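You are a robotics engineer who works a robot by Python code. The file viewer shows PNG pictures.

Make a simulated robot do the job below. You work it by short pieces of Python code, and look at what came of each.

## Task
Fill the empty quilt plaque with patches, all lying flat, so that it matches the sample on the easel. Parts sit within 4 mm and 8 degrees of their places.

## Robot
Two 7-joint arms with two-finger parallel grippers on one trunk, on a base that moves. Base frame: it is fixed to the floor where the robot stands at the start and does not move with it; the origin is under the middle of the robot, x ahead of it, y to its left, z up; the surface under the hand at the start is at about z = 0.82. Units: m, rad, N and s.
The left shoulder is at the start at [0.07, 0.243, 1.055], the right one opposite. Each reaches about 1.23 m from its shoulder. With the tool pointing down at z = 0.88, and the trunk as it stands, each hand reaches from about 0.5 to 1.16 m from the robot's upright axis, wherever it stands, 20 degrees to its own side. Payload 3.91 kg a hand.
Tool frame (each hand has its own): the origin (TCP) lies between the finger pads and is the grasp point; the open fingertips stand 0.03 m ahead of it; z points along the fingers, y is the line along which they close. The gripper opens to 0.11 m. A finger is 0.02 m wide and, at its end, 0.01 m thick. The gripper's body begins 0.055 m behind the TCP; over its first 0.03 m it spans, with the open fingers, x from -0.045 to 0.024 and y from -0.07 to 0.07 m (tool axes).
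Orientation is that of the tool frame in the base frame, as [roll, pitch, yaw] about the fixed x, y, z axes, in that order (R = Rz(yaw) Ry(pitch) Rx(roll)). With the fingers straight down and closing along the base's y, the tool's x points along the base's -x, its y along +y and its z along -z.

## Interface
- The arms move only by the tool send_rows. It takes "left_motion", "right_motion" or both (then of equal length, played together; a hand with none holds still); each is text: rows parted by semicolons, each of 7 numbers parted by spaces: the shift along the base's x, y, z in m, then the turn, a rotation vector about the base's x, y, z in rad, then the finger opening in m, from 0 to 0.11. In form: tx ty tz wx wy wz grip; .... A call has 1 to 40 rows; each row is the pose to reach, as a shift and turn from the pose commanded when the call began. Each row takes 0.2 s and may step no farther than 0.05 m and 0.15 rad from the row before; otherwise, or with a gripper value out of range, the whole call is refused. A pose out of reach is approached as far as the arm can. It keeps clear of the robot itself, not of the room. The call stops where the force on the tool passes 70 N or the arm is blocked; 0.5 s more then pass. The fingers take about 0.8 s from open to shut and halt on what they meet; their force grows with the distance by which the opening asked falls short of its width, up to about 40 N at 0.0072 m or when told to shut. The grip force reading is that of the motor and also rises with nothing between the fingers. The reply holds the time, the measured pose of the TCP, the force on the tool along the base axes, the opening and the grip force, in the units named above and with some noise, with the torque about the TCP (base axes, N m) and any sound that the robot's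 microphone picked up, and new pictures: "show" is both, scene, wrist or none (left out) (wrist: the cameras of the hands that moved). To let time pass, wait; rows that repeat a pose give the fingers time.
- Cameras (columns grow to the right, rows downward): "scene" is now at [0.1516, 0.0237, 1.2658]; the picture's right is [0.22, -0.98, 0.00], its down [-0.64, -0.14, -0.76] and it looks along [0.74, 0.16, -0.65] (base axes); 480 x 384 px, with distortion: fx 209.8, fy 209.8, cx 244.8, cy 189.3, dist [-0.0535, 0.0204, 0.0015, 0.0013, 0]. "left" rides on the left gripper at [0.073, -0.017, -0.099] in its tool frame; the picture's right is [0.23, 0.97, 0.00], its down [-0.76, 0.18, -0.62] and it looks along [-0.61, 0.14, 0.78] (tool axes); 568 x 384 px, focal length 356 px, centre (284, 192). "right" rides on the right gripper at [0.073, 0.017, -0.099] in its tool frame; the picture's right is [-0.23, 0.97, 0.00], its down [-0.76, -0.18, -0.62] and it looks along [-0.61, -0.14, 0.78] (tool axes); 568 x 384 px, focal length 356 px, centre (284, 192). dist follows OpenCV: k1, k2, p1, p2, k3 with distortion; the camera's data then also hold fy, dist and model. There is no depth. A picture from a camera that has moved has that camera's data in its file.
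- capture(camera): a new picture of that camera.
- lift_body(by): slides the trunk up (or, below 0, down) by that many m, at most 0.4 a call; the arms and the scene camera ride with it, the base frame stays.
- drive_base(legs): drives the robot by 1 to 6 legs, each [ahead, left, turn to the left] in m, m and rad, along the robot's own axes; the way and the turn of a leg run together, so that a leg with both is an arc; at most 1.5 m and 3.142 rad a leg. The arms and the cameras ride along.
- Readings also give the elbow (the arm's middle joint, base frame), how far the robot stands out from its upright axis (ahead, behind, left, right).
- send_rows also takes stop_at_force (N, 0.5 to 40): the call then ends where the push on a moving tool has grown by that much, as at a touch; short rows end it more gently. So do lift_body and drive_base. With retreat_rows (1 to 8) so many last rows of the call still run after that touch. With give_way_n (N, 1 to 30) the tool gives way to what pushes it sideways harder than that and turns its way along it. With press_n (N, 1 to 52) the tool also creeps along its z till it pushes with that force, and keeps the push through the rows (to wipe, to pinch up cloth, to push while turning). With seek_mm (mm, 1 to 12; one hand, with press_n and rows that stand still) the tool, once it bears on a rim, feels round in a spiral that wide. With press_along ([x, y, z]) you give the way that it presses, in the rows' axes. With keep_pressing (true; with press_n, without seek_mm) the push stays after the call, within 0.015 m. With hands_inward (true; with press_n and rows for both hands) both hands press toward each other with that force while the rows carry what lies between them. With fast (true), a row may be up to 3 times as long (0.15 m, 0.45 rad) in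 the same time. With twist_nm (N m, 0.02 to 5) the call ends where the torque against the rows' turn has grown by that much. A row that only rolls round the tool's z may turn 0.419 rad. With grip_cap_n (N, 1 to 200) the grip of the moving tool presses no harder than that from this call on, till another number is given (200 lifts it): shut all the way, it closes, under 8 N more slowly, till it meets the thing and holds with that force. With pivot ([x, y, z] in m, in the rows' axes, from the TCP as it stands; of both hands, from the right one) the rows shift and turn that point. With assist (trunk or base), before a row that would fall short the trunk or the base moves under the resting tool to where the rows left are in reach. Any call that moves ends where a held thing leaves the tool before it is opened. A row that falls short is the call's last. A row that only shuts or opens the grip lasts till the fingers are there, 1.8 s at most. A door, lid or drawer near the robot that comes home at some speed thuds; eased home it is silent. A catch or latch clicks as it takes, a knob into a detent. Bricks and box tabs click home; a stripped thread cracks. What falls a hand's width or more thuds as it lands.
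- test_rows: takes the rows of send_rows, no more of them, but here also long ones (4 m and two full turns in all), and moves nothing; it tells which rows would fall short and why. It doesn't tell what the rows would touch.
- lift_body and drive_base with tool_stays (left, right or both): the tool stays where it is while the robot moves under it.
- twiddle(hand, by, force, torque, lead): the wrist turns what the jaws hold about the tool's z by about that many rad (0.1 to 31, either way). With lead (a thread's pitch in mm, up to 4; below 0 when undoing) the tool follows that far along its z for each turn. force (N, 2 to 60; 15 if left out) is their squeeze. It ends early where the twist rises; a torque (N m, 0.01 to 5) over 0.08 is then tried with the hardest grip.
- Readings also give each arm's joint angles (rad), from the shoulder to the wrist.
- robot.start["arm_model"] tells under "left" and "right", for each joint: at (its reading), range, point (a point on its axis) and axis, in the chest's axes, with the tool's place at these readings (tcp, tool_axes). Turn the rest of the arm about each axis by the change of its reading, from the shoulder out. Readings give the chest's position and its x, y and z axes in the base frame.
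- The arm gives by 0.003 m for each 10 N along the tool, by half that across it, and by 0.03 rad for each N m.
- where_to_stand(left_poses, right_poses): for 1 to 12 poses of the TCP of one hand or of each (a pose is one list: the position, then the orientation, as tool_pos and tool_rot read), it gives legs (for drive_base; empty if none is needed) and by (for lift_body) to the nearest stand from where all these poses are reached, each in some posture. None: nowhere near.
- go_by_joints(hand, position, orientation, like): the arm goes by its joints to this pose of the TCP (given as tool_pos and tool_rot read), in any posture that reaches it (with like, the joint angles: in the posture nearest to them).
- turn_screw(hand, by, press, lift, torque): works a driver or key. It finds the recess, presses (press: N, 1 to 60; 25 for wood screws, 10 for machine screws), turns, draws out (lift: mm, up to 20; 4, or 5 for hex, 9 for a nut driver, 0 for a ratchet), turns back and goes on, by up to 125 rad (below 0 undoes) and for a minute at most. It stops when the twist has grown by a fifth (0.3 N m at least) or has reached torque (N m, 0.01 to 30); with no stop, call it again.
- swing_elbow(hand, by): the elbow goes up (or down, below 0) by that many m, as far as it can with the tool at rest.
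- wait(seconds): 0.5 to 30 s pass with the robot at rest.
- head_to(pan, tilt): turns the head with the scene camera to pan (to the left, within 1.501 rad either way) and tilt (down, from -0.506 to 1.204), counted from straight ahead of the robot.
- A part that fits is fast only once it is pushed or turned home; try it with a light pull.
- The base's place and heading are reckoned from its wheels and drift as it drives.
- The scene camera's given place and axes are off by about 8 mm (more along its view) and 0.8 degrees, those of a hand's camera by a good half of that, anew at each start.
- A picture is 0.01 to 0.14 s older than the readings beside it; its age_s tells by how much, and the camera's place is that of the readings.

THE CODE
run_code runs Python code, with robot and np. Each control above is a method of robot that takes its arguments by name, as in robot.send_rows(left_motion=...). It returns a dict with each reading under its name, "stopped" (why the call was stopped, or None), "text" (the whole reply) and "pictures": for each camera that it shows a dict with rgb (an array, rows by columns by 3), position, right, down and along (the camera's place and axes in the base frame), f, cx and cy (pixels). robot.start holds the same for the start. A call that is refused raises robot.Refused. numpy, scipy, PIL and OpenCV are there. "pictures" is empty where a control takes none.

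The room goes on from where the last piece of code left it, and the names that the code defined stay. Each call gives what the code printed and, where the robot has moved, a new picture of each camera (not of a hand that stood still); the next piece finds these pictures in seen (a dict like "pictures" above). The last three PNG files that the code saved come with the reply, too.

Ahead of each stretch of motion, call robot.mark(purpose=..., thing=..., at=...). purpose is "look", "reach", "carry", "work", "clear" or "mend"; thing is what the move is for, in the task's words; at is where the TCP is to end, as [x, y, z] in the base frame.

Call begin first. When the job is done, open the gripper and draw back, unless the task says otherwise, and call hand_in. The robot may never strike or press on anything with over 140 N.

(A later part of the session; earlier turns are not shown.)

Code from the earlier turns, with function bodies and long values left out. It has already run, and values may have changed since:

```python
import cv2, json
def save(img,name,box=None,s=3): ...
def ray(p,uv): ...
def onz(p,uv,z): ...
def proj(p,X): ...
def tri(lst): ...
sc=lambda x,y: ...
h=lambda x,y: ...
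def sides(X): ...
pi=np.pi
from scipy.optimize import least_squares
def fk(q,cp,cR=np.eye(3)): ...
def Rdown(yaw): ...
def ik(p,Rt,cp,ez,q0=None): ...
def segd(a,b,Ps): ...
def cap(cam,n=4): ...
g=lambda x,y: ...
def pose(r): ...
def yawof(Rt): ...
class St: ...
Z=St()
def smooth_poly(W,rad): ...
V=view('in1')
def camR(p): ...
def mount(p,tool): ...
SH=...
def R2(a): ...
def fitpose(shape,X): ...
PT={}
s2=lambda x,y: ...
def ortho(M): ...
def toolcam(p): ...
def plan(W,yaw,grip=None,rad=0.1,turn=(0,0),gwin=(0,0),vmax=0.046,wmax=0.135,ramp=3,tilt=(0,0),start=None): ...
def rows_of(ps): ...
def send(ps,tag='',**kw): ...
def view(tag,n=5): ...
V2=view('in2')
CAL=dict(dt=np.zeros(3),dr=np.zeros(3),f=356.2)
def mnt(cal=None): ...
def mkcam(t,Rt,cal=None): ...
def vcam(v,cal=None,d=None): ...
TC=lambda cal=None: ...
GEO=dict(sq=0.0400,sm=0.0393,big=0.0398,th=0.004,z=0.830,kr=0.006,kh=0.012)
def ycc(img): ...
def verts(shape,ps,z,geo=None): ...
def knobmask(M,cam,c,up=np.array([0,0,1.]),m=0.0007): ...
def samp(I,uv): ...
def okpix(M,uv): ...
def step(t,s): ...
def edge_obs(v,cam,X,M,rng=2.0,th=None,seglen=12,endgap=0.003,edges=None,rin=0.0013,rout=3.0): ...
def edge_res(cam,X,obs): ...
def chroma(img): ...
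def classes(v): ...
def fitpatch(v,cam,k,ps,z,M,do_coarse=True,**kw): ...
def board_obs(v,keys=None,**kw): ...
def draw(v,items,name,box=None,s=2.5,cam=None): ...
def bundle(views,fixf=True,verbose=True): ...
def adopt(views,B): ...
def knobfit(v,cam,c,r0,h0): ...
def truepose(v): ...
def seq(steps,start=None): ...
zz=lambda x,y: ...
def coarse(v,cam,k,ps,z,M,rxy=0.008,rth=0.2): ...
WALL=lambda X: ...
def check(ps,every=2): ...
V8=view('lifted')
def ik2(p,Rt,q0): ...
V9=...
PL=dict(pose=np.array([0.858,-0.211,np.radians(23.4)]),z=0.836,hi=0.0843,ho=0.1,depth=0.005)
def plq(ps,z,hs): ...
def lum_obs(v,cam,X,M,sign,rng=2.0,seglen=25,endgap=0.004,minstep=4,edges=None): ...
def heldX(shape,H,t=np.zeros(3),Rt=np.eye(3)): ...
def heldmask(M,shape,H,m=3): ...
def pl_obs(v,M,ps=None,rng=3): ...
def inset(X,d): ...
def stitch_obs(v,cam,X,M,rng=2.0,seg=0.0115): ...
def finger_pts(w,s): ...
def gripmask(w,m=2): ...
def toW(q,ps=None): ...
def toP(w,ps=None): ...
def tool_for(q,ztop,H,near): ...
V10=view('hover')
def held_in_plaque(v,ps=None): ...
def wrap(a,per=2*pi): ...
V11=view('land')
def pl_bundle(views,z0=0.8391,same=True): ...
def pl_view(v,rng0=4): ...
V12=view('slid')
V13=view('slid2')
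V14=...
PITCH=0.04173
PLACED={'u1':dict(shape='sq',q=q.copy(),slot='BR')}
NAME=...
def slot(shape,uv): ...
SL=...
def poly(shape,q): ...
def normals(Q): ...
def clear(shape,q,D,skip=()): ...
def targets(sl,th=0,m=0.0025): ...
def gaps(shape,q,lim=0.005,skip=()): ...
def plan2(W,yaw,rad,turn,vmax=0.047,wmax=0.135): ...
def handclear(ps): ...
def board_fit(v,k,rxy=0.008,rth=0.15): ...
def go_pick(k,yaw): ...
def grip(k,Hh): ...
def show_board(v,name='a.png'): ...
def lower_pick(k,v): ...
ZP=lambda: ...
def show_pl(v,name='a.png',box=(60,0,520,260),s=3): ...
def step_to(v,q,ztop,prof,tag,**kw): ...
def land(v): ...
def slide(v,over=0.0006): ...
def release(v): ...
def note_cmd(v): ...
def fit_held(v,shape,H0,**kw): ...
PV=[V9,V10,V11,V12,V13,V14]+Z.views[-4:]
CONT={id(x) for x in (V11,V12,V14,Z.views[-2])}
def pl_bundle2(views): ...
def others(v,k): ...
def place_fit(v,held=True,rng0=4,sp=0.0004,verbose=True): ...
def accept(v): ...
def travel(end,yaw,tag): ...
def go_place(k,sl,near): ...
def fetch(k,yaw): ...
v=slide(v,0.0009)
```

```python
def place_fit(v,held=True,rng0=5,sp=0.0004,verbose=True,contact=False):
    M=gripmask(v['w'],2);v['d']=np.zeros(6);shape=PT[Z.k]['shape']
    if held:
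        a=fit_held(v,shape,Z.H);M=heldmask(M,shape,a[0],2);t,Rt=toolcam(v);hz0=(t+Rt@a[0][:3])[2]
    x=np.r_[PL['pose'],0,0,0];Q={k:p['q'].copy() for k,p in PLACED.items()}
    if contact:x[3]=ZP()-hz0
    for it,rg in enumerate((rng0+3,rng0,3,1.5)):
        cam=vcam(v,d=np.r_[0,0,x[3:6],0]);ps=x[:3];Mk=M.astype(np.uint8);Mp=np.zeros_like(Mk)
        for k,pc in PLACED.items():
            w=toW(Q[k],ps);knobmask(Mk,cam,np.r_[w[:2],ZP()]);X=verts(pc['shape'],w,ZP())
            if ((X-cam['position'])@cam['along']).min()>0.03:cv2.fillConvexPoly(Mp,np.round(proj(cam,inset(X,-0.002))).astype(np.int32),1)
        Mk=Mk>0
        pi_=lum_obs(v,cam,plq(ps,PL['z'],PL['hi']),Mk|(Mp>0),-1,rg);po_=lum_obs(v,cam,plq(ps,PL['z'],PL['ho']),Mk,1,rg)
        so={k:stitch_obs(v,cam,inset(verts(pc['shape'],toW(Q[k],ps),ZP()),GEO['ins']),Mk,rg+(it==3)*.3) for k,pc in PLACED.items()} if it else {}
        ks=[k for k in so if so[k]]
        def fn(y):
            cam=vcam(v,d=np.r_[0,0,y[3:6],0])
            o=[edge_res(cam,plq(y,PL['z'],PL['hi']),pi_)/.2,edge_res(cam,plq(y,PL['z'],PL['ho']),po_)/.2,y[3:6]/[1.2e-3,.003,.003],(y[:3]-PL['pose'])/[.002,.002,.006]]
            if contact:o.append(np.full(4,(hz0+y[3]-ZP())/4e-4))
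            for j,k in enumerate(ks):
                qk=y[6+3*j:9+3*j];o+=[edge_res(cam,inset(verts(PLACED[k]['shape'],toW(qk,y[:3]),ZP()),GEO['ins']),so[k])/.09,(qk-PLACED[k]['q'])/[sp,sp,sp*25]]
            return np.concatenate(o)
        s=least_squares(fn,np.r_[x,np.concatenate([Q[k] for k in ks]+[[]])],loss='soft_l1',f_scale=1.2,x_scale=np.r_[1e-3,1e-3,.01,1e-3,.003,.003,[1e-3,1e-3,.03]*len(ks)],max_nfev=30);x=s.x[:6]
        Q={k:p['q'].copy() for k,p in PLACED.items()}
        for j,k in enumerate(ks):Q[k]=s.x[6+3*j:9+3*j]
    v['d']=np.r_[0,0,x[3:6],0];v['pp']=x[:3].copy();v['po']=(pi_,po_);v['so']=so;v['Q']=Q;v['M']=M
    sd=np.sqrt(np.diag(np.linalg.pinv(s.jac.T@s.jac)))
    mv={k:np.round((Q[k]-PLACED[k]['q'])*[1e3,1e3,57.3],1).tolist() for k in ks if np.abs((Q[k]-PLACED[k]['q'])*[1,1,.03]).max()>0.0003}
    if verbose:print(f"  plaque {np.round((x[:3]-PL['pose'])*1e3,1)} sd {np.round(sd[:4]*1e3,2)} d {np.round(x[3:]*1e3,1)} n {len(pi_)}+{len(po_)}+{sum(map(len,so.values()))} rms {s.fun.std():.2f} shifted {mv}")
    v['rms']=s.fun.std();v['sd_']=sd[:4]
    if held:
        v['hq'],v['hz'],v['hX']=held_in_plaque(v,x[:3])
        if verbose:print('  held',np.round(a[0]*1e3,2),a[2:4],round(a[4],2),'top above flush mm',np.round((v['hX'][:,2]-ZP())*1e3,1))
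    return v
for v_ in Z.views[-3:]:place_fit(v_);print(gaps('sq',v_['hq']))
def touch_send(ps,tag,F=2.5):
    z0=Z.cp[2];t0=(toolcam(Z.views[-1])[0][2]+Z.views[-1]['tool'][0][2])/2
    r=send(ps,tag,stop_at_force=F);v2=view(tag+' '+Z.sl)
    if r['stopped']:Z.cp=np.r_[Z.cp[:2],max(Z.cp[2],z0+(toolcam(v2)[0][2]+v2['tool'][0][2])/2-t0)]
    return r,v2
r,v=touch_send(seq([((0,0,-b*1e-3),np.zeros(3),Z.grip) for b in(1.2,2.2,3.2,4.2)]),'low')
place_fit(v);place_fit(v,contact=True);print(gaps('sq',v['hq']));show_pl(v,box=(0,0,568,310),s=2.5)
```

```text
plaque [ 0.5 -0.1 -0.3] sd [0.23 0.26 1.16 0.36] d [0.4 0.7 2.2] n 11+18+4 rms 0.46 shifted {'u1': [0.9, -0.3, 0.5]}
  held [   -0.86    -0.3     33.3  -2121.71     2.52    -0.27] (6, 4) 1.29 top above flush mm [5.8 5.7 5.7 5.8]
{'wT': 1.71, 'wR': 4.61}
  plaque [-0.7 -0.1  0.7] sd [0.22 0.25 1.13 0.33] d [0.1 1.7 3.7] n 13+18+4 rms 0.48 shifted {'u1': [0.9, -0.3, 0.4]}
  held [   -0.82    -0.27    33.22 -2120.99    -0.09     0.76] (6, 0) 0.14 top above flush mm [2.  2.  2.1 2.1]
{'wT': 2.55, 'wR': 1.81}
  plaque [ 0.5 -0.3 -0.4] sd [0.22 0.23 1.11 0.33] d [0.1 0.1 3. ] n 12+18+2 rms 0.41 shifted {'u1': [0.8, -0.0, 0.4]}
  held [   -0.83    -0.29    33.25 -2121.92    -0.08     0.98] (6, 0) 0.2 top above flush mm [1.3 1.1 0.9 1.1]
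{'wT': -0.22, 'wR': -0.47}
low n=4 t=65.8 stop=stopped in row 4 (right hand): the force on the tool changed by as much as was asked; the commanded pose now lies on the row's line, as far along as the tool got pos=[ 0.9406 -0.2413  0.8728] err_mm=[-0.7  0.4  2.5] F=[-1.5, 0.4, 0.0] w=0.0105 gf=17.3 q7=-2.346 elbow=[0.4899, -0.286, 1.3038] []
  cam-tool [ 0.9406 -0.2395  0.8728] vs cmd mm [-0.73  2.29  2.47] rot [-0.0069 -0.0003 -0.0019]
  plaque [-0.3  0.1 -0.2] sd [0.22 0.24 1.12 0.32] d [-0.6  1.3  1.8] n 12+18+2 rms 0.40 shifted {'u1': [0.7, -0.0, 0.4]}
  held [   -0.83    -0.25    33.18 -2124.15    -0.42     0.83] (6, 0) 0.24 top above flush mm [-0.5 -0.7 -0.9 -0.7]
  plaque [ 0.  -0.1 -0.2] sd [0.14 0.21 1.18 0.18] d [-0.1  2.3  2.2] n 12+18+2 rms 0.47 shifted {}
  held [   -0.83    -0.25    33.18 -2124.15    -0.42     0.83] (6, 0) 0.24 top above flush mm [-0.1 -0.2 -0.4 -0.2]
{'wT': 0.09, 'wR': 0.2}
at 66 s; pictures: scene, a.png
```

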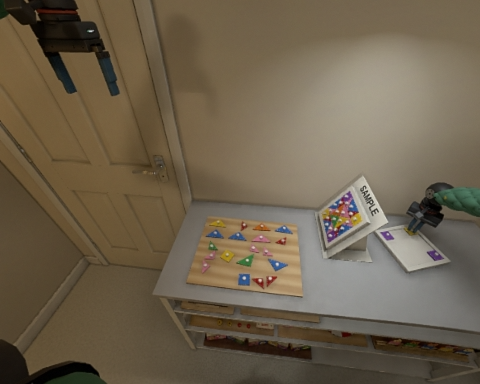

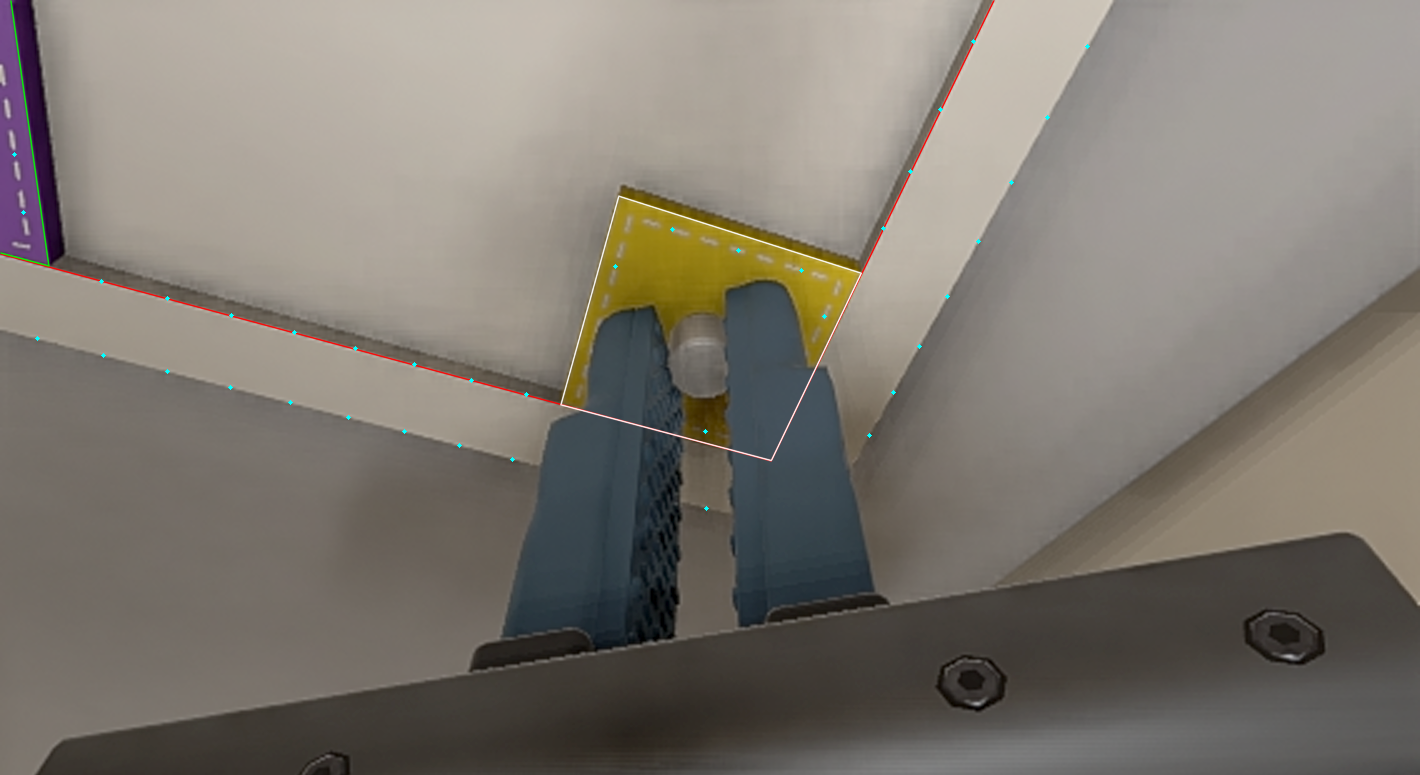

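```python
HOV=0.0105
def delta(v,q):
    d=R2(PL['pose'][2])@(q[:2]-v['hq'][:2]);dth=wrap(q[2]-v['hq'][2])
    X=v['hX'];n=np.cross(X[1]-X[0],X[2]-X[1]);n/=np.linalg.norm(n);w=np.r_[0.4*np.cross(n,[0,0,1])[:2],dth]
    d3=np.r_[d,0]-np.cross(w,X.mean(0)-truepose(v)[0]);print('  move',np.round(d3[:2]*1e3,2),np.round(w,4));assert np.linalg.norm(d)<0.012 and abs(dth)<0.1
    return d3[:2],w
def land(v):
    accept(v);hm,ld=targets(Z.sl,Z.th);d,w=delta(v,ld);hh=v['hz']-ZP();assert hh>0.004
    zs=[max(hh-0.0085,0.0005),max(hh-0.0065,0.001),max(hh-0.0045,0.0015)]+[hh+x for x in(-.0025,-.001,.0003,.0016,.0029,.0042)]
    r,v2=touch_send(seq([(np.r_[d*a,-z],w*a,Z.grip) for a,z in zip([.75]+[1]*8,zs)]),'land')
    place_fit(v2,verbose=False);free=v2['hz']-ZP();print('  free height fit mm',round(free*1e3,1),'sd',round(v2['sd_'][3]*1e3,2))
    place_fit(v2,contact=free<0.0022);print('  gaps',gaps(PT[Z.k]['shape'],v2['hq']),'angle off',round(wrap(v2['hq'][2]-ld[2]),4))
    v2['down']=bool(r['stopped']) and free<0.0022;return v2
def slide(v,over=0.0008,tag='slide'):
    accept(v);assert v['down'],'not down';hm,ld=targets(Z.sl,Z.th);q=hm+np.r_[SL[Z.sl]['dir']*over,0];d,w=delta(v,q)
    robot.mark(purpose="work",thing=NAME[Z.k[0]]+" patch (slide home)",at=(truepose(v)[0]+np.r_[d,0]).tolist())
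    r=send(seq([(np.r_[d*a,0],w*a,Z.grip) for a in(.45,.8,1)]),tag);v2=view(tag+' '+Z.sl)
    place_fit(v2,contact=True);v2['down']=True;v2['rest']=(hm-v2['hq'])
    print('  gaps',gaps(PT[Z.k]['shape'],v2['hq']),'to home',np.round(v2['rest'][:2]*1e3,2),round(wrap(v2['rest'][2]),4));return v2
def go_place(k,sl,near):
    shape=PT[k]['shape'];th=0
    if shape=='sq':th=np.round((near+Z.H[3]-PL['pose'][2])/(pi/2))*pi/2
    Z.sl,Z.th=sl,th;hm,ld=targets(sl,th)
    tp,yw=tool_for(ld,ZP()+HOV,Z.H,near);print('  home',hm*[1e3,1e3,57.3],gaps(shape,hm),'land',gaps(shape,ld),'yaw',np.degrees(yw).round(1))
    robot.mark(purpose="carry",thing=NAME[k[0]]+" patch",at=(tp-[0,0,HOV]).tolist())
    r=travel(tp-Z.offP,yw,'carry '+k);assert r['right_width']>0.009
    v=view('hover '+sl);place_fit(v)
    e=np.r_[R2(PL['pose'][2])@(v['hq']-ld)[:2],v['hz']-ZP()-HOV]+Z.offP;Z.errs.append((sl,e,wrap(v['hq'][2]-ld[2])));Z.offP=0.65*Z.offP+0.35*e
    print('  gaps',gaps(shape,v['hq']),'angle off',round(wrap(v['hq'][2]-hm[2]),4),'arm offset',np.round(e*1e3,1));return v
v=release(v)
v=fetch('y1',-70)
v=go_place('y1','BL',np.radians(-25));v=land(v);show_pl(v,box=(0,0,568,310),s=2.5)
```

```text
open n=1 t=66.5 stop=None pos=[ 0.9413 -0.2402  0.8716] err_mm=[-0.   1.5 -1.4] F=[0.3, 0.7, -0.2] w=0.0227 gf=0.1 q7=-2.346 elbow=[0.4917, -0.2824, 1.3053] []
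  cam-tool [ 0.9404 -0.2392  0.8722] vs cmd mm [-0.9   2.58 -0.87] rot [-0.0056  0.     -0.0008]
  plaque [-0.8 -0.7  0.9] sd [0.19 0.21 1.33 0.26] d [ 0.4 -0.1  2.7] n 12+17+6 rms 0.67 shifted {'y2': [0.0, 0.3, 0.2]}
  placed y2 off nominal mm [ 1.27 -0.85] deg 0.33 {'wT': 0.0, 'wR': 0.42}
  clear fore,upper,wrist,body,cam,wall,q4,q7 [0.081 0.11  0.07  0.044 0.068 0.124 0.277 0.653] end elbow [0.665 0.058 1.232]
  via [array([ 0.58, -0.09])] 1.04
to y1 n=27 t=72.8 stop=None pos=[0.6567 0.5353 0.8851] err_mm=[-0.4  1.9  0.5] F=[0.0, 0.4, -0.2] w=0.0227 gf=0.0 q7=-0.264 elbow=[0.6513, 0.0529, 1.2296] []
  cam-tool [0.6572 0.5357 0.8856] vs cmd mm [0.16 2.36 0.94] rot [-0.001   0.0017 -0.0013]
  y1: moved [-0.1 -1.2 -0. ] dz -0.63 n=8+17 rms 0.71 in tool [-1.53  0.51 53.74]
   seen B2 [-0.5 -1.2  0. ] 0.2
   seen bs [ 0.2 -0.7  0.2] 0.17
down n=4 t=74.1 stop=None pos=[0.6564 0.5356 0.8639] err_mm=[-1.6  3.5 -1.2] F=[-0.2, 1.0, 0.1] w=0.0227 gf=0.2 q7=-0.272 elbow=[0.6488, 0.0557, 1.2217] []
  cam-tool [0.6578 0.5345 0.8648] vs cmd mm [-0.22  2.4  -0.27] rot [-0.0017  0.0027 -0.001 ]
  y1: moved [-0.7 -1.6  1.7] dz 2.63 n=4+5 rms 2.38 in tool [-1.36 -0.74 36.26]
close n=1 t=74.8 stop=None pos=[0.657  0.5338 0.865 ] err_mm=[-1.   1.7 -0.1] F=[0.5, -0.1, -0.7] w=0.0109 gf=15.4 q7=-0.271 elbow=[0.6488, 0.0557, 1.2217] []
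  cam-tool [0.6577 0.535  0.8655] vs cmd mm [-0.25  2.98  0.44] rot [-0.0018  0.0013 -0.0019]
  held [    1.      -0.26    33.4  -2297.04    -7.61    -0.91] [0.08 0.03 0.17 1.61 3.59 3.65] (8, 4) 1.78
  home [ -63.895    63.895  -180.0133] {'wB': 0.09, 'wL': 0.09} land {'wB': 2.49, 'wL': 2.49} yaw -25.0
  clear fore,upper,wrist,body,cam,wall,q4,q7 [0.079 0.106 0.068 0.045 0.088 0.26  0.277 0.786] end elbow [ 0.342 -0.368  1.231]
  via [array([ 0.58, -0.04])] 0.87
carry y1 n=23 t=80.5 stop=None pos=[ 0.7776 -0.1764  0.8833] err_mm=[ 0.9 -0.  -0.7] F=[-0.7, 0.5, 0.2] w=0.0109 gf=14.6 q7=-2.152 elbow=[0.389, -0.363, 1.3466] []
  cam-tool [ 0.777  -0.1745  0.8836] vs cmd mm [ 0.24  1.86 -0.41] rot [-0.0039 -0.0015 -0.0055]
  plaque [0.9 0.7 0.5] sd [0.08 0.09 0.44 0.24] d [ 0.2 -0.3 -2.1] n 14+27+9 rms 0.64 shifted {'u1': [-0.3, 0.3, 0.1]}
  held [    1.03    -0.2     33.4  -2297.72    -5.06    -1.75] (8, 4) 0.27 top above flush mm [10.6 10.9 10.8 10.5]
  gaps {'wB': 1.69, 'wL': 1.83} angle off -0.0067 arm offset [-0.5  1.1 -0.2]
  move [ 0.92 -0.21] [0.0002 0.003  0.0067]
land n=9 t=82.8 stop=stopped in row 9 (right hand): the force on the tool changed by as much as was asked; the commanded pose now lies on the row's line, as far along as the tool got pos=[ 0.7775 -0.1763  0.872 ] err_mm=[-0.1  0.3  2.9] F=[0.4, -1.2, 0.6] w=0.0109 gf=14.4 q7=-2.162 elbow=[0.3905, -0.362, 1.3411] []
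  cam-tool [ 0.778  -0.175   0.8729] vs cmd mm [0.38 1.58 3.8 ] rot [-0.0021 -0.0061 -0.0035]
  free height fit mm -0.8 sd 0.31
  plaque [ 1.3 -0.4  0.4] sd [0.08 0.06 0.48 0.18] d [0.  0.3 2.2] n 11+26+6 rms 0.66 shifted {'u2': [0.4, -0.0, -0.0]}
  held [    1.03    -0.22    33.42 -2297.37    -4.88    -1.2 ] (8, 0) 0.11 top above flush mm [-0.3 -0.1 -0.1 -0.3]
  gaps {'wB': 2.16, 'wL': 1.62} angle off 0.0023
Traceback (most recent call last):
  File "code17", line 47, in draw
    im=cv2.resize(v['rgb'],None,fx=s,fy=s,interpolation=cv2.INTER_CUBIC);cam=cam or vcam(v)
                                                                                    ~~~~^^^
  File "code15", line 10, in vcam
    t,Rt=toolcam(v);d=v.get('d',np.zeros(6)) if d is None else d
         ~~~~~~~^^^
  File "code13", line 5, in toolcam
    Rt=ortho(camR(p))@MR0.T;return p['position']-Rt@MT0,Rt
             ~~~~^^^
  File "code9", line 2, in camR
    def camR(p): return np.stack([p['right'],p['down'],p['along']],1)
                        ~~~~~~~~^^^^^^^^^^^^^^^^^^^^^^^^^^^^^^^^^^^^^
ValueError: all input arrays must have the same shape
at 83 s; pictures: scene, right, b.png
```

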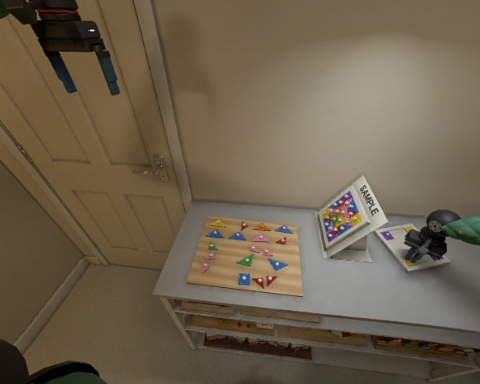

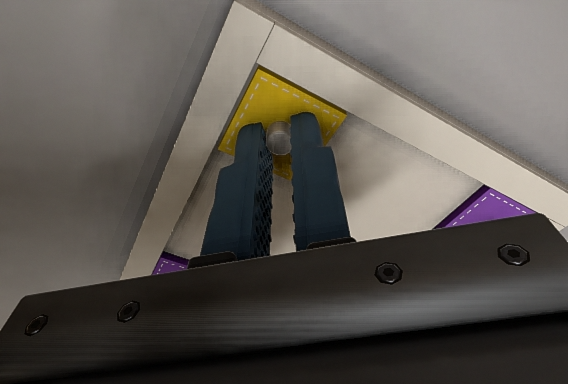

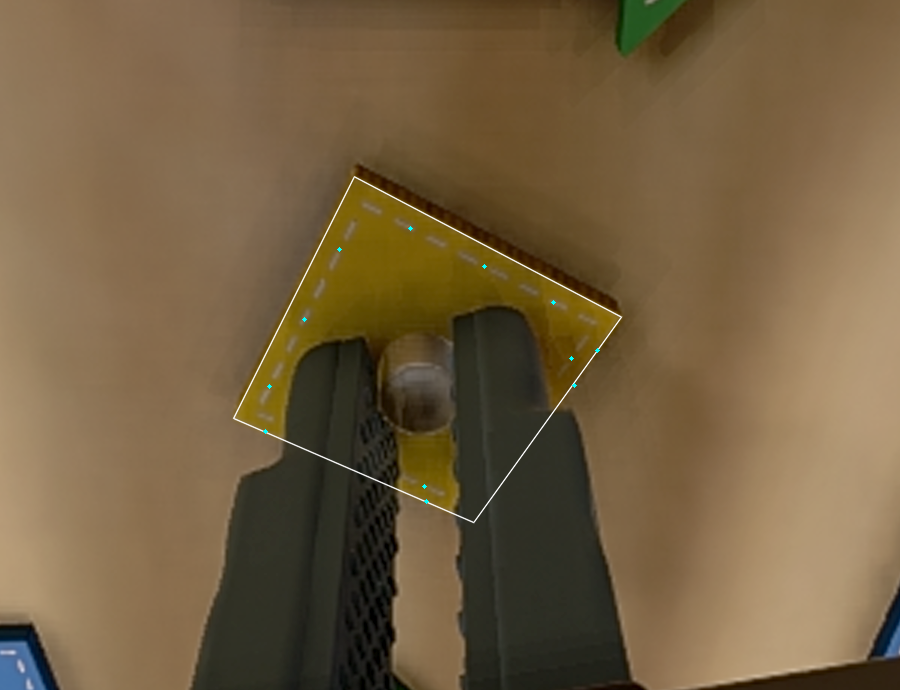

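```python
v['onfloor']=v['down'];v['down']=np.cross(v['along'],v['right']);SHUT=0.0075
def land(v):
    accept(v);hm,ld=targets(Z.sl,Z.th);d,w=delta(v,ld);hh=v['hz']-ZP();assert hh>0.004
    zs=[max(hh-0.0085,0.0005),max(hh-0.0065,0.001),max(hh-0.0045,0.0015)]+[hh+x for x in(-.0025,-.001,.0003,.0016,.0029,.0042,.0055)]
    r,v2=touch_send(seq([(np.r_[d*a,-z],w*a,Z.grip) for a,z in zip([.75]+[1]*9,zs)]),'land')
    place_fit(v2,verbose=False);free=v2['hz']-ZP();print('  free height fit mm',round(free*1e3,1),'sd',round(v2['sd_'][3]*1e3,2))
    place_fit(v2,contact=free<0.0022);print('  gaps',gaps(PT[Z.k]['shape'],v2['hq']),'angle off',round(wrap(v2['hq'][2]-ld[2]),4))
    v2['onfloor']=bool(r['stopped']) and free<0.0022;return v2
def slide(v,over=0.0008,tag='slide'):
    accept(v);assert v['onfloor'],'not down';hm,ld=targets(Z.sl,Z.th);q=hm+np.r_[SL[Z.sl]['dir']*over,0];d,w=delta(v,q)
    robot.mark(purpose="work",thing=NAME[Z.k[0]]+" patch (slide home)",at=(truepose(v)[0]+np.r_[d,0]).tolist())
    r=send(seq([(np.r_[d*a,0],w*a,Z.grip) for a in(.45,.8,1)]),tag);v2=view(tag+' '+Z.sl)
    place_fit(v2,contact=True);v2['onfloor']=True;v2['rest']=(hm-v2['hq'])
    print('  gaps',gaps(PT[Z.k]['shape'],v2['hq']),'to home',np.round(v2['rest'][:2]*1e3,2),round(wrap(v2['rest'][2]),4));return v2
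def board_fit(v,k,rxy=0.008,rth=0.15):
    v['d']=np.zeros(6);cam=vcam(v);M=gripmask(v['w'],2);shape=PT[k]['shape']
    sc_,ps,vis=coarse(v,cam,k,PT[k]['pose'],GEO['z'],M,rxy,rth)
    assert vis>0.12 and sc_/vis>0.22,('patch not found',sc_,vis)
    best=None
    for start in (ps,PT[k]['pose']):
        x=np.r_[start,0.]
        for rg in(6,3,1.5):
            cam=vcam(v,d=np.r_[0,0,x[3],0,0,0]);M2=M.astype(np.uint8);knobmask(M2,cam,np.r_[x[:2],GEO['z']]);M2=M2>0;X=verts(shape,x[:3],GEO['z'])
            so=stitch_obs(v,cam,inset(X,GEO['ins']),M2,rg);eo=edge_obs(v,cam,X,M2,min(rg,2)) if rg<5 else [];x0=x.copy()
            def fn(x):
                cam=vcam(v,d=np.r_[0,0,x[3],0,0,0]);X=verts(shape,x[:3],GEO['z'])
                return np.r_[edge_res(cam,inset(X,GEO['ins']),so)/.08,edge_res(cam,X,eo)/.25,x[3]/(8e-4 if rg<5 else 2e-4),(x[:3]-x0[:3])/[.002,.002,.05]]
            s=least_squares(fn,x,loss='soft_l1',f_scale=1.5,x_scale=[1e-3,1e-3,.03,1e-3]);x=s.x
        n_=len(so)+len(eo);good=(np.abs(s.fun[:n_])<2).sum()
        if best is None or good>best[0]:best=(good,x,so,eo,s.fun.std())
        if good>=12 and good>0.85*n_:break
    good,x,so,eo,rms=best
    v['d']=np.r_[0,0,x[3],0,0,0];t,Rt=truepose(v);Hh=np.r_[Rt.T@(np.r_[x[:2],GEO['z']]-t),wrap(x[2]-yawof(Rt)),0,0]
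    print(f"  {k}: moved {np.round((x[:3]-PT[k]['pose'])*[1e3,1e3,57.3],1)} dz {x[3]*1e3:.2f} n={len(so)}+{len(eo)} rms {rms:.2f} in tool {np.round(Hh[:3]*1e3,2)}")
    assert good>=5
    PT[k]['pose']=x[:3].copy();v['bf']=(k,x[:3],so+eo);return x[:3],Hh
board_fit([x for x in Z.views if x['tag']=='down y1'][0],'y1',0.004,0.06)
v=slide(v)
if np.abs(v['rest'][:2]).max()<0.0008:v=release(v)
show_pl(v,box=(0,0,568,310),s=2.5)
```

```text
y1: moved [ 0.1  2.1 -1.5] dz -0.01 n=6+11 rms 0.92 in tool [ 0.56  0.09 33.61]
  move [-3.26  0.93] [-0.0009  0.0016 -0.0023]
slide n=3 t=83.4 stop=None pos=[ 0.7745 -0.1744  0.8727] err_mm=[ 0.1  1.3 -0.3] F=[3.6, -1.9, 1.6] w=0.0109 gf=14.8 q7=-2.155 elbow=[0.3886, -0.3589, 1.3396] []
  cam-tool [ 0.775  -0.1736  0.8722] vs cmd mm [ 0.66  2.06 -0.76] rot [-0.0021 -0.0079 -0.0011]
  plaque [0.2 0.6 0.4] sd [0.08 0.11 0.49 0.19] d [0.7 3.7 1.3] n 11+26+3 rms 0.79 shifted {}
  held [    1.04    -0.2     33.39 -2297.07    -5.37    -0.96] (8, 0) 0.13 top above flush mm [-0.4 -0.1 -0.  -0.3]
  gaps {'wB': 0.27, 'wL': 0.11} to home [-0.24  0.07] -0.0025
open n=1 t=84.4 stop=None pos=[ 0.7745 -0.1748  0.8726] err_mm=[ 0.1  0.9 -0.4] F=[0.6, -0.2, -0.4] w=0.0229 gf=0.1 q7=-2.159 elbow=[0.3886, -0.3589, 1.3396] []
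  cam-tool [ 0.7746 -0.1758  0.8724] vs cmd mm [ 0.18 -0.19 -0.63] rot [-0.0015 -0.0071 -0.0013]
  plaque [-0.2 -1.5  0.8] sd [0.07 0.06 0.48 0.2 ] d [ 0.5  0.4 -0.1] n 7+26+8 rms 0.50 shifted {}
  placed y1 off nominal mm [-1.03  1.16] deg 0.02 {'wB': 0.35, 'wL': 0.23}
at 84 s; pictures: scene, right, a.png
```

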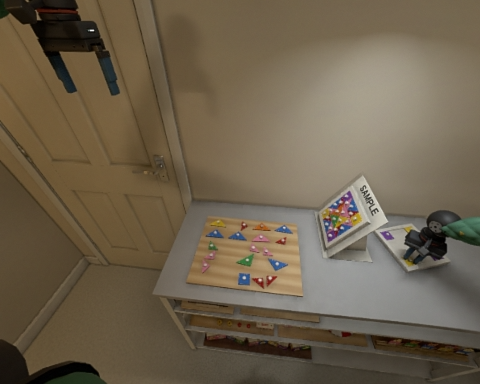

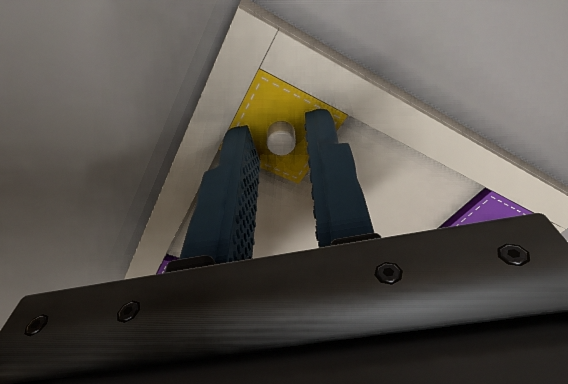

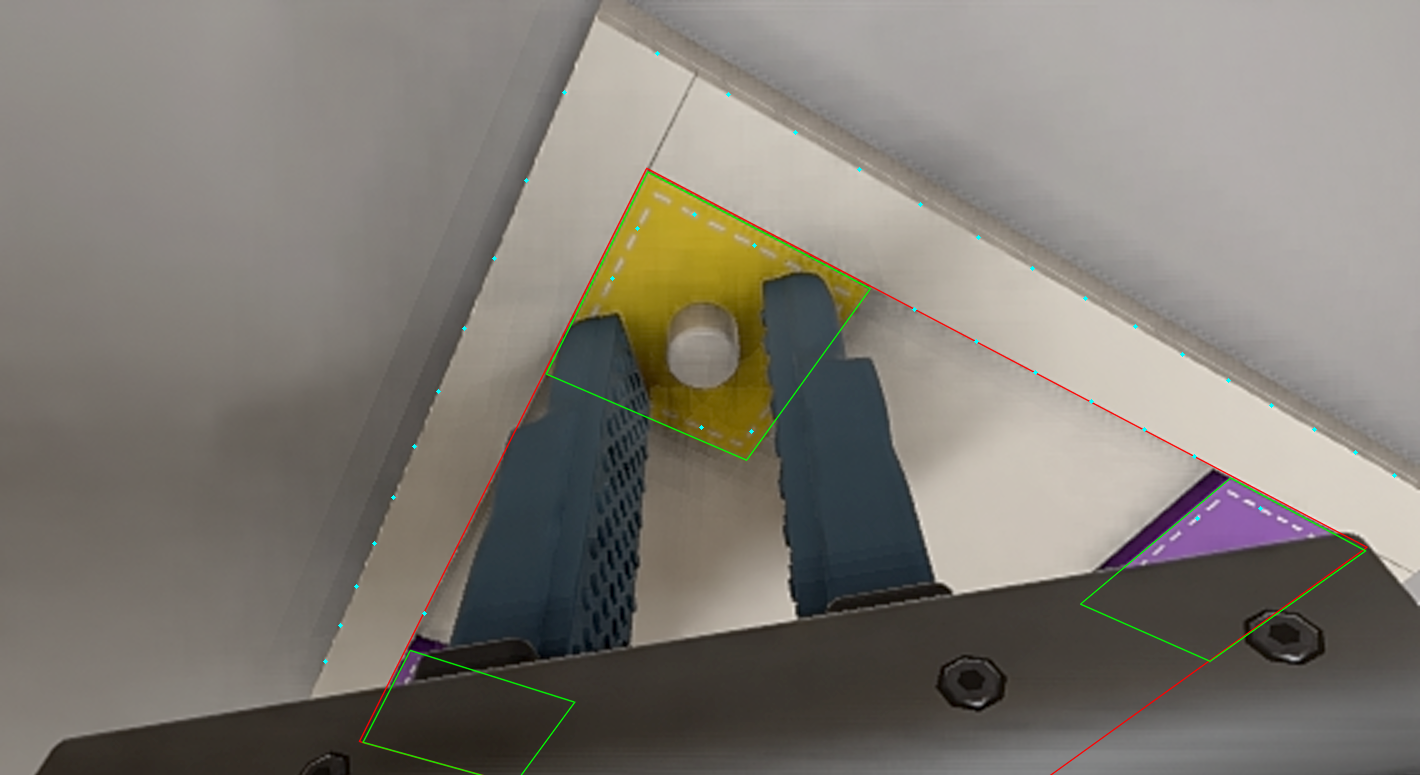

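```python
v=fetch('B1',-56)
v=go_place('B1','bT',np.radians(-25));show_pl(v,box=(0,0,568,310),s=2.5)
```

```text
clear fore,upper,wrist,body,cam,wall,q4,q7 [0.078 0.173 0.067 0.044 0.09  0.293 0.293 0.783] end elbow [ 0.602 -0.137  1.232]
  via [array([ 0.58, -0.04])] 0.66
to B1 n=19 t=89.2 stop=None pos=[0.6605 0.3364 0.8845] err_mm=[-0.1  1.8  0.1] F=[-0.4, 0.8, -0.2] w=0.0229 gf=0.0 q7=-0.613 elbow=[0.607, -0.1247, 1.2721] []
  cam-tool [0.6611 0.3368 0.8847] vs cmd mm [0.46 2.26 0.33] rot [-0.0043 -0.0012 -0.0002]
  B1: moved [-0.1 -0.5  0. ] dz -0.68 n=9+22 rms 0.39 in tool [-0.21 -0.03 52.87]
   seen p1 [-0.2  0.2 -0.3] 0.08
down n=4 t=90.5 stop=None pos=[0.6593 0.3359 0.865 ] err_mm=[-1.5  1.8 -0.7] F=[-0.4, 0.2, 0.1] w=0.0229 gf=0.0 q7=-0.616 elbow=[0.604, -0.1227, 1.2621] []
  cam-tool [0.6608 0.336  0.8655] vs cmd mm [ 0.02  1.89 -0.27] rot [-0.0033 -0.0012  0.0001]
  B1: moved [-0.6  0.6  0. ] dz 0.08 n=8+23 rms 0.36 in tool [ 1.    0.44 34.36]
close n=1 t=91.3 stop=None pos=[0.6597 0.3355 0.8649] err_mm=[-1.1  1.4 -0.8] F=[-0.2, 0.2, 0.7] w=0.0108 gf=20.2 q7=-0.618 elbow=[0.604, -0.1227, 1.2621] []
  cam-tool [0.6613 0.3358 0.8648] vs cmd mm [ 0.5   1.63 -0.91] rot [-0.0049  0.0007 -0.0003]
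  held [    0.48    -0.58    34.1  -2302.98    -3.63    -3.46] [0.13 0.08 0.28 2.9  6.45 6.13] (5, 3) 1.53
  home [ 70.85     0.     180.0133] {'wT': 0.06, 'u2': 1.46, 'y2': 1.43} land {'wT': 2.56, 'u2': 1.48, 'y2': 1.44} yaw -24.6
  clear fore,upper,wrist,body,cam,wall,q4,q7 [0.078 0.178 0.066 0.045 0.062 0.148 0.254 0.619] end elbow [ 0.461 -0.3    1.232]
  via [array([0.59, 0.16]), array([ 0.6 , -0.09])] 0.81
carry B1 n=22 t=96.7 stop=None pos=[ 0.921  -0.1818  0.8827] err_mm=[-0.  -0.8 -1.9] F=[0.0, 0.0, 0.7] w=0.0108 gf=20.1 q7=-2.377 elbow=[0.4876, -0.2902, 1.3223] []
  cam-tool [ 0.9217 -0.1815  0.8838] vs cmd mm [ 0.71 -0.48 -0.79] rot [-0.0005 -0.0001  0.0028]
  plaque [ 0.6 -0.7  1.1] sd [0.33 0.31 1.41 0.46] d [0.1 0.7 3.7] n 7+16+10 rms 0.61 shifted {'y2': [-0.3, 0.2, -0.3]}
  held [    0.58    -0.61    33.85 -2300.29    -6.8     -8.44] (5, 3) 0.47 top above flush mm [10.2 10.5 10.5]
  gaps {'wT': 2.83, 'u2': 2.16, 'y2': 0.77} angle off 0.0044 arm offset [-0.1  0.1 -0.4]
at 97 s; pictures: scene, right, b.png, a.png
```

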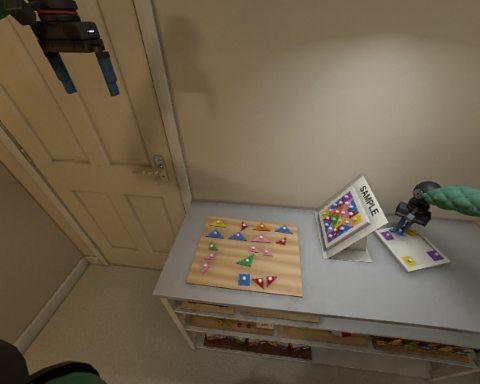

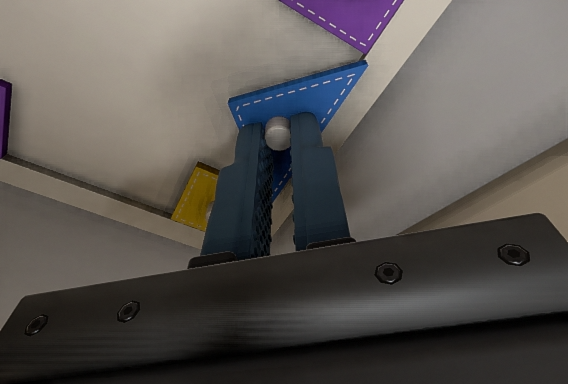

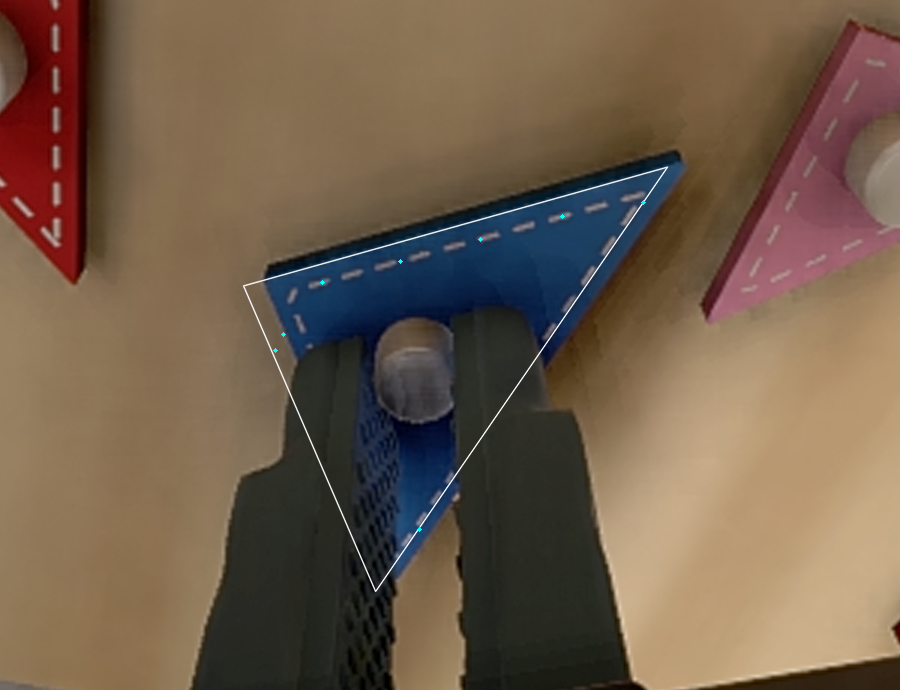

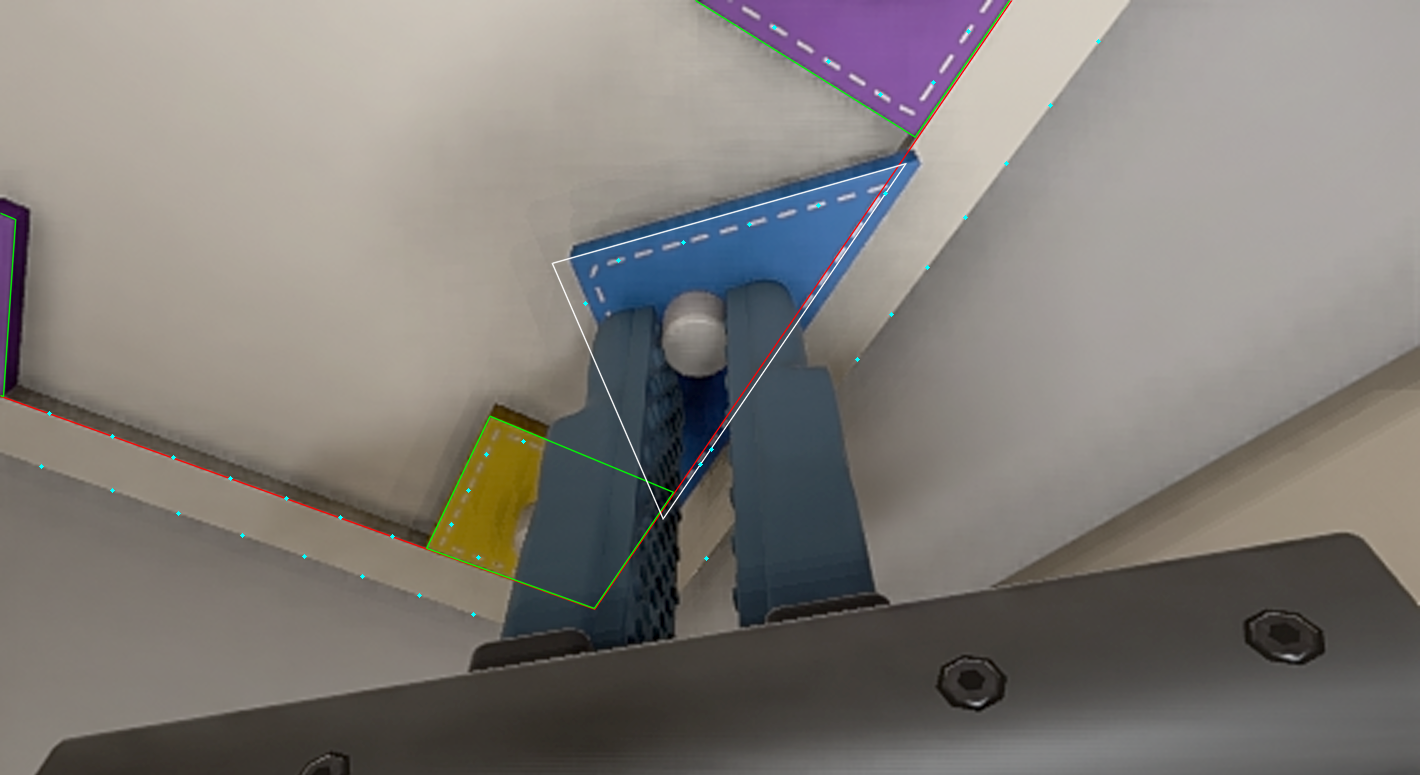

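```python
def knob_xy(v,cam,c,kh=0.0088):
    I=np.ascontiguousarray(ycc(v['rgb'])[...,0]);a=np.linspace(0,2*pi,36,endpoint=False);dirs=np.c_[np.cos(a),np.sin(a),0*a];x=c[:2].copy()
    for it in range(4):
        rr=.0058+np.linspace(-1,1,41)*(0.003 if it<2 else .001);X=np.r_[x,c[2]+kh]+dirs[:,None]*rr[None,:,None];uv=proj(cam,X.reshape(-1,3)).reshape(36,41,2)
        k=np.gradient(samp(I,uv),axis=1).argmin(1);pt=onz(cam,uv[np.arange(36),k],c[2]+kh)[:,:2]
        x=least_squares(lambda x:np.linalg.norm(pt-x,axis=1)-.0058,x,loss='soft_l1',f_scale=1e-4,x_scale=1e-3).x
    return x
for v_ in (V2,V8,V):
    cam=vcam(v_);o=board_obs(v_,rxy=0.003,rth=0.03)
    for k,f in o.items():
        if PT[k]['shape']!='sq' and len(f['obs'])>=7:
            print(v_['tag'],k,PT[k]['shape'],(R2(-f['pose'][2])@(knob_xy(v_,cam,np.r_[f['pose'][:2]+R2(f['pose'][2])@[.002,0],GEO['z']])-f['pose'][:2])*1e3).round(2))
```

```text
in2 G big [ 3.5  -0.19]
in2 p1 sm [2.36 0.07]
in2 p2 sm [2.28 0.21]
in2 P big [3.53 0.08]
in2 B3 big [ 3.11 -0.1 ]
in2 r3 sm [2.25 0.16]
in2 r4 sm [2.73 0.06]
lifted p2 sm [ 2.42 -0.04]
lifted B2 big [ 3.02 -0.05]
lifted r1 sm [ 2.37 -0.58]
in1 p1 sm [ 2.35 -0.07]
in1 p2 sm [1.75 1.5 ]
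in1 P big [3.44 0.04]
in1 B2 big [ 3.02 -0.13]
in1 B3 big [ 2.91 -0.19]
in1 Y big [ 3.28 -0.12]
in1 O big [2.96 0.12]
in1 B4 big [ 2.89 -0.05]
at 97 s; pictures: none, as the robot has not moved
```

```python
KO=dict(sq=0,big=(np.sqrt(2)-1)-1/3,sm=((np.sqrt(2)-1)-1/3)*np.sqrt(.5))
for s_ in('sm','big'):SH[s_]=SH[s_]-[KO[s_],0]
for k,p_ in PT.items():p_['pose'][:2]+=R2(p_['pose'][2])@[KO[p_['shape']]*GEO[p_['shape']],0]
for k,s_ in SL.items():s_['q'][:2]+=R2(s_['q'][2])@[KO[s_['shape']]*PITCH,0]
def held_in_plaque(v,ps=None):
    t,Rt=truepose(v);X=heldX(v['hshape'],v['H'],t,Rt);c=t+Rt@v['H'][:3];Q=SH[v['hshape']];d=X[:,:2]-c[:2]
    a=np.arctan2((Q[:,0]*d[:,1]-Q[:,1]*d[:,0]).sum(),(Q*d).sum());return toP(np.r_[c[:2],a],ps),c[2],X
def grip(k,Hh):
    r=send(seq([(np.zeros(3),np.zeros(3),SHUT)]),'close');v=view('closed '+k);assert 0.009<r['right_width']<0.0125
    return held_first(v,k,Hh)
def held_first(v,k,Hh):
    best=None
    for dx,da in[(0,0),(.001,0),(-.001,0),(0,.04),(0,-.04),(.002,0),(-.002,0)]:
        H0=Hh+[dx,0,0,da,0,0];H0[1]=-0.0002;a=fit_held(v,PT[k]['shape'],H0,rng=4);sc_=a[2]*1.5+a[3]-3*a[4]-abs(a[0][1]+.0002)*4e3
        if best is None or sc_>best[0]+.3:best=(sc_,H0)
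    a=fit_held(v,PT[k]['shape'],best[1],rng=4)
    print('  held',np.round(a[0]*1e3,2),np.round(a[1]*1e3,2),a[2:4],round(a[4],2));Z.H=a[0];Z.k=k;PT[k]['gone']=True
    assert abs(a[0][1]+0.0002)<0.0007 and a[2]>=3;return v
vc=[x for x in Z.views if x['tag']=='closed B1'][0]
held_first(vc,'B1',np.array([0.0032,-0.0002,0.0342,-2.30,0,0]));show_board(vc,'b.png')
Z.errs.pop();Z.offP=np.array([0.0002,0.0009,-0.0005])
place_fit(v);print(gaps('big',v['hq']),wrap(v['hq'][2]-pi));show_pl(v,box=(0,0,568,310),s=2.5)
```

```text
held [    2.95    -0.18    33.91 -2303.61    -4.39    -4.  ] [0.08 0.04 0.14 2.59 6.12 5.1 ] (8, 10) 0.55
  plaque [ 0.6 -0.7  1.1] sd [0.33 0.31 1.41 0.46] d [0.1 0.7 3.7] n 7+16+10 rms 0.61 shifted {'y2': [-0.3, 0.2, -0.3]}
  held [    2.94    -0.18    34.   -2301.94    -5.46    -5.92] (8, 10) 0.24 top above flush mm [10.2 10.3 10.4]
{'wT': 0.83, 'u2': 0.11, 'y2': 2.79} 0.002770731992796982
at 97 s; pictures: b.png, a.png
```

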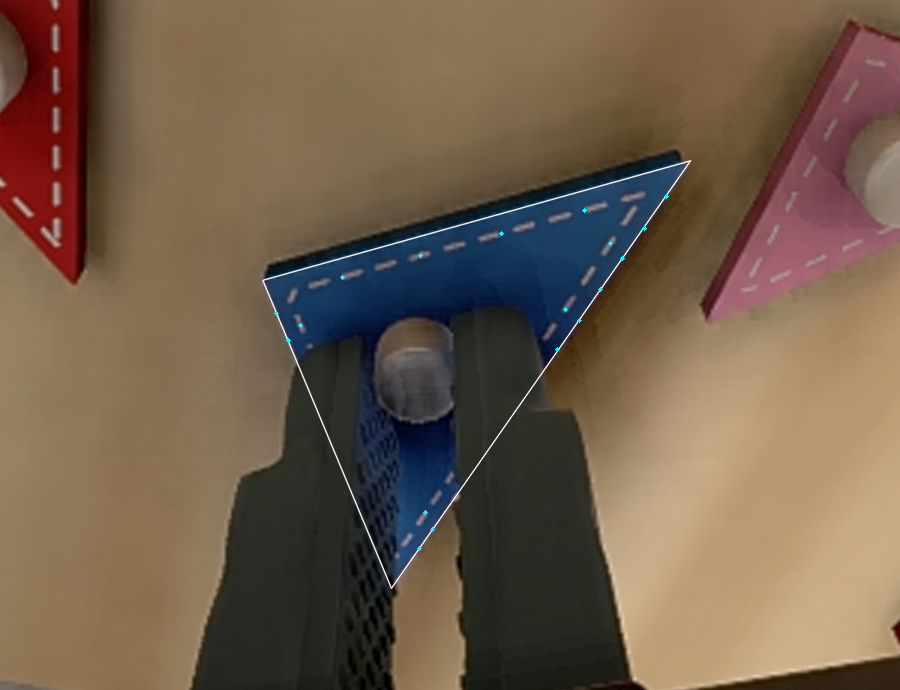

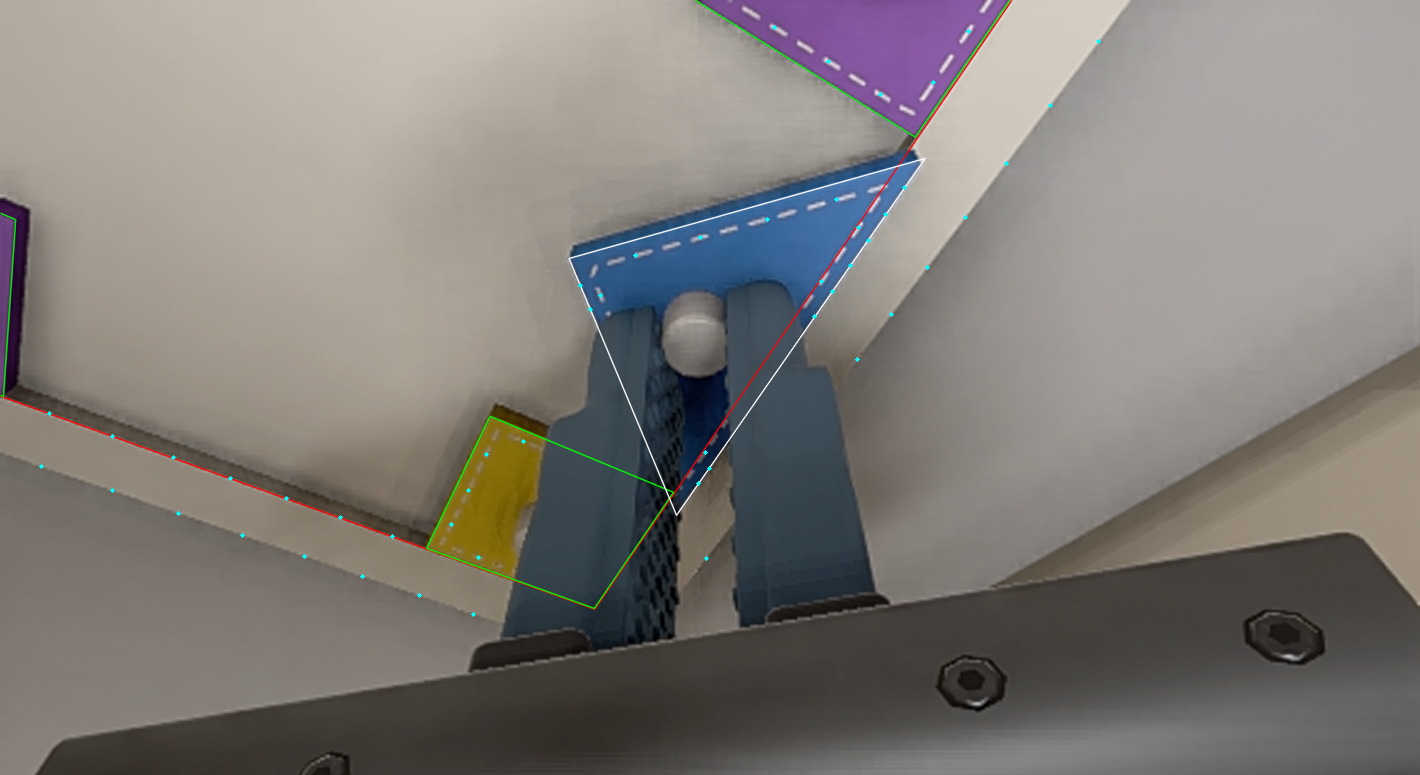

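```python
v=land(v);show_pl(v,'b.png',box=(0,0,568,310),s=2.5)
if v['onfloor']:
    v=slide(v)
    if np.abs(v['rest'][:2]).max()<0.0008:v=release(v)
    show_pl(v,box=(0,0,568,310),s=2.5)
```

```text
move [-0.86 -1.78] [-0.0011  0.0016 -0.0028]
land n=10 t=98.9 stop=stopped in row 9 (right hand): the force on the tool changed by as much as was asked; the commanded pose now lies on the row's line, as far along as the tool got pos=[ 0.9197 -0.1813  0.8717] err_mm=[-0.5  1.5  2.9] F=[0.2, 1.0, 1.3] w=0.0108 gf=19.3 q7=-2.379 elbow=[0.4891, -0.2889, 1.3146] []
  cam-tool [ 0.9204 -0.1812  0.8728] vs cmd mm [0.23 1.57 3.94] rot [-0.0009  0.002   0.0042]
  free height fit mm -0.0 sd 0.43
  plaque [ 0.2 -0.2 -0.7] sd [0.16 0.28 1.23 0.18] d [0.8 0.9 0.4] n 7+16+10 rms 0.52 shifted {}
  held [    2.99    -0.18    33.91 -2299.53    -6.05    -6.85] (8, 0) 0.24 top above flush mm [-0.1  0.1  0.1]
  gaps {'wT': 1.79, 'u2': -0.56, 'y2': 3.31} angle off 0.0052
  move [ 3.28 -0.64] [-0.0006  0.0019 -0.0052]
slide n=3 t=99.6 stop=None pos=[ 0.9236 -0.1826  0.8719] err_mm=[ 0.2  0.8 -1.7] F=[-1.2, 0.5, 1.5] w=0.0108 gf=19.9 q7=-2.377 elbow=[0.4918, -0.289, 1.3148] []
  cam-tool [ 0.9223 -0.1822  0.8728] vs cmd mm [-1.11  1.19 -0.8 ] rot [0.     0.0014 0.0001]
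  plaque [ 0.4 -0.2 -0.8] sd [0.16 0.26 1.2  0.18] d [0.8 0.3 0.8] n 7+17+10 rms 0.51 shifted {}
  held [    2.99    -0.19    33.89 -2299.36    -6.45    -7.4 ] (8, 0) 0.13 top above flush mm [-0.1  0.1  0.1]
  gaps {'wT': 0.72, 'u2': 1.22, 'y2': 1.64} to home [ 0.77 -0.39] 0.0036
open n=1 t=100.5 stop=None pos=[ 0.9236 -0.1826  0.872 ] err_mm=[ 0.2  0.8 -1.6] F=[0.7, -0.3, -0.7] w=0.0224 gf=0.0 q7=-2.379 elbow=[0.4894, -0.2877, 1.3144] []
  cam-tool [ 0.9233 -0.1822  0.8715] vs cmd mm [-0.16  1.19 -2.1 ] rot [-0.0011  0.004   0.0002]
  plaque [-0.  -0.1 -1.4] sd [0.15 0.29 1.23 0.18] d [1.6 2.8 0.2] n 7+16+18 rms 0.45 shifted {'B1': [0.4, -0.4, 0.3]}
  placed B1 off nominal mm [ 0.96 -0.03] deg 0.08 {'wT': 0.38, 'u2': 1.56, 'y2': 1.37}
at 101 s; pictures: scene, right, b.png, a.png
```

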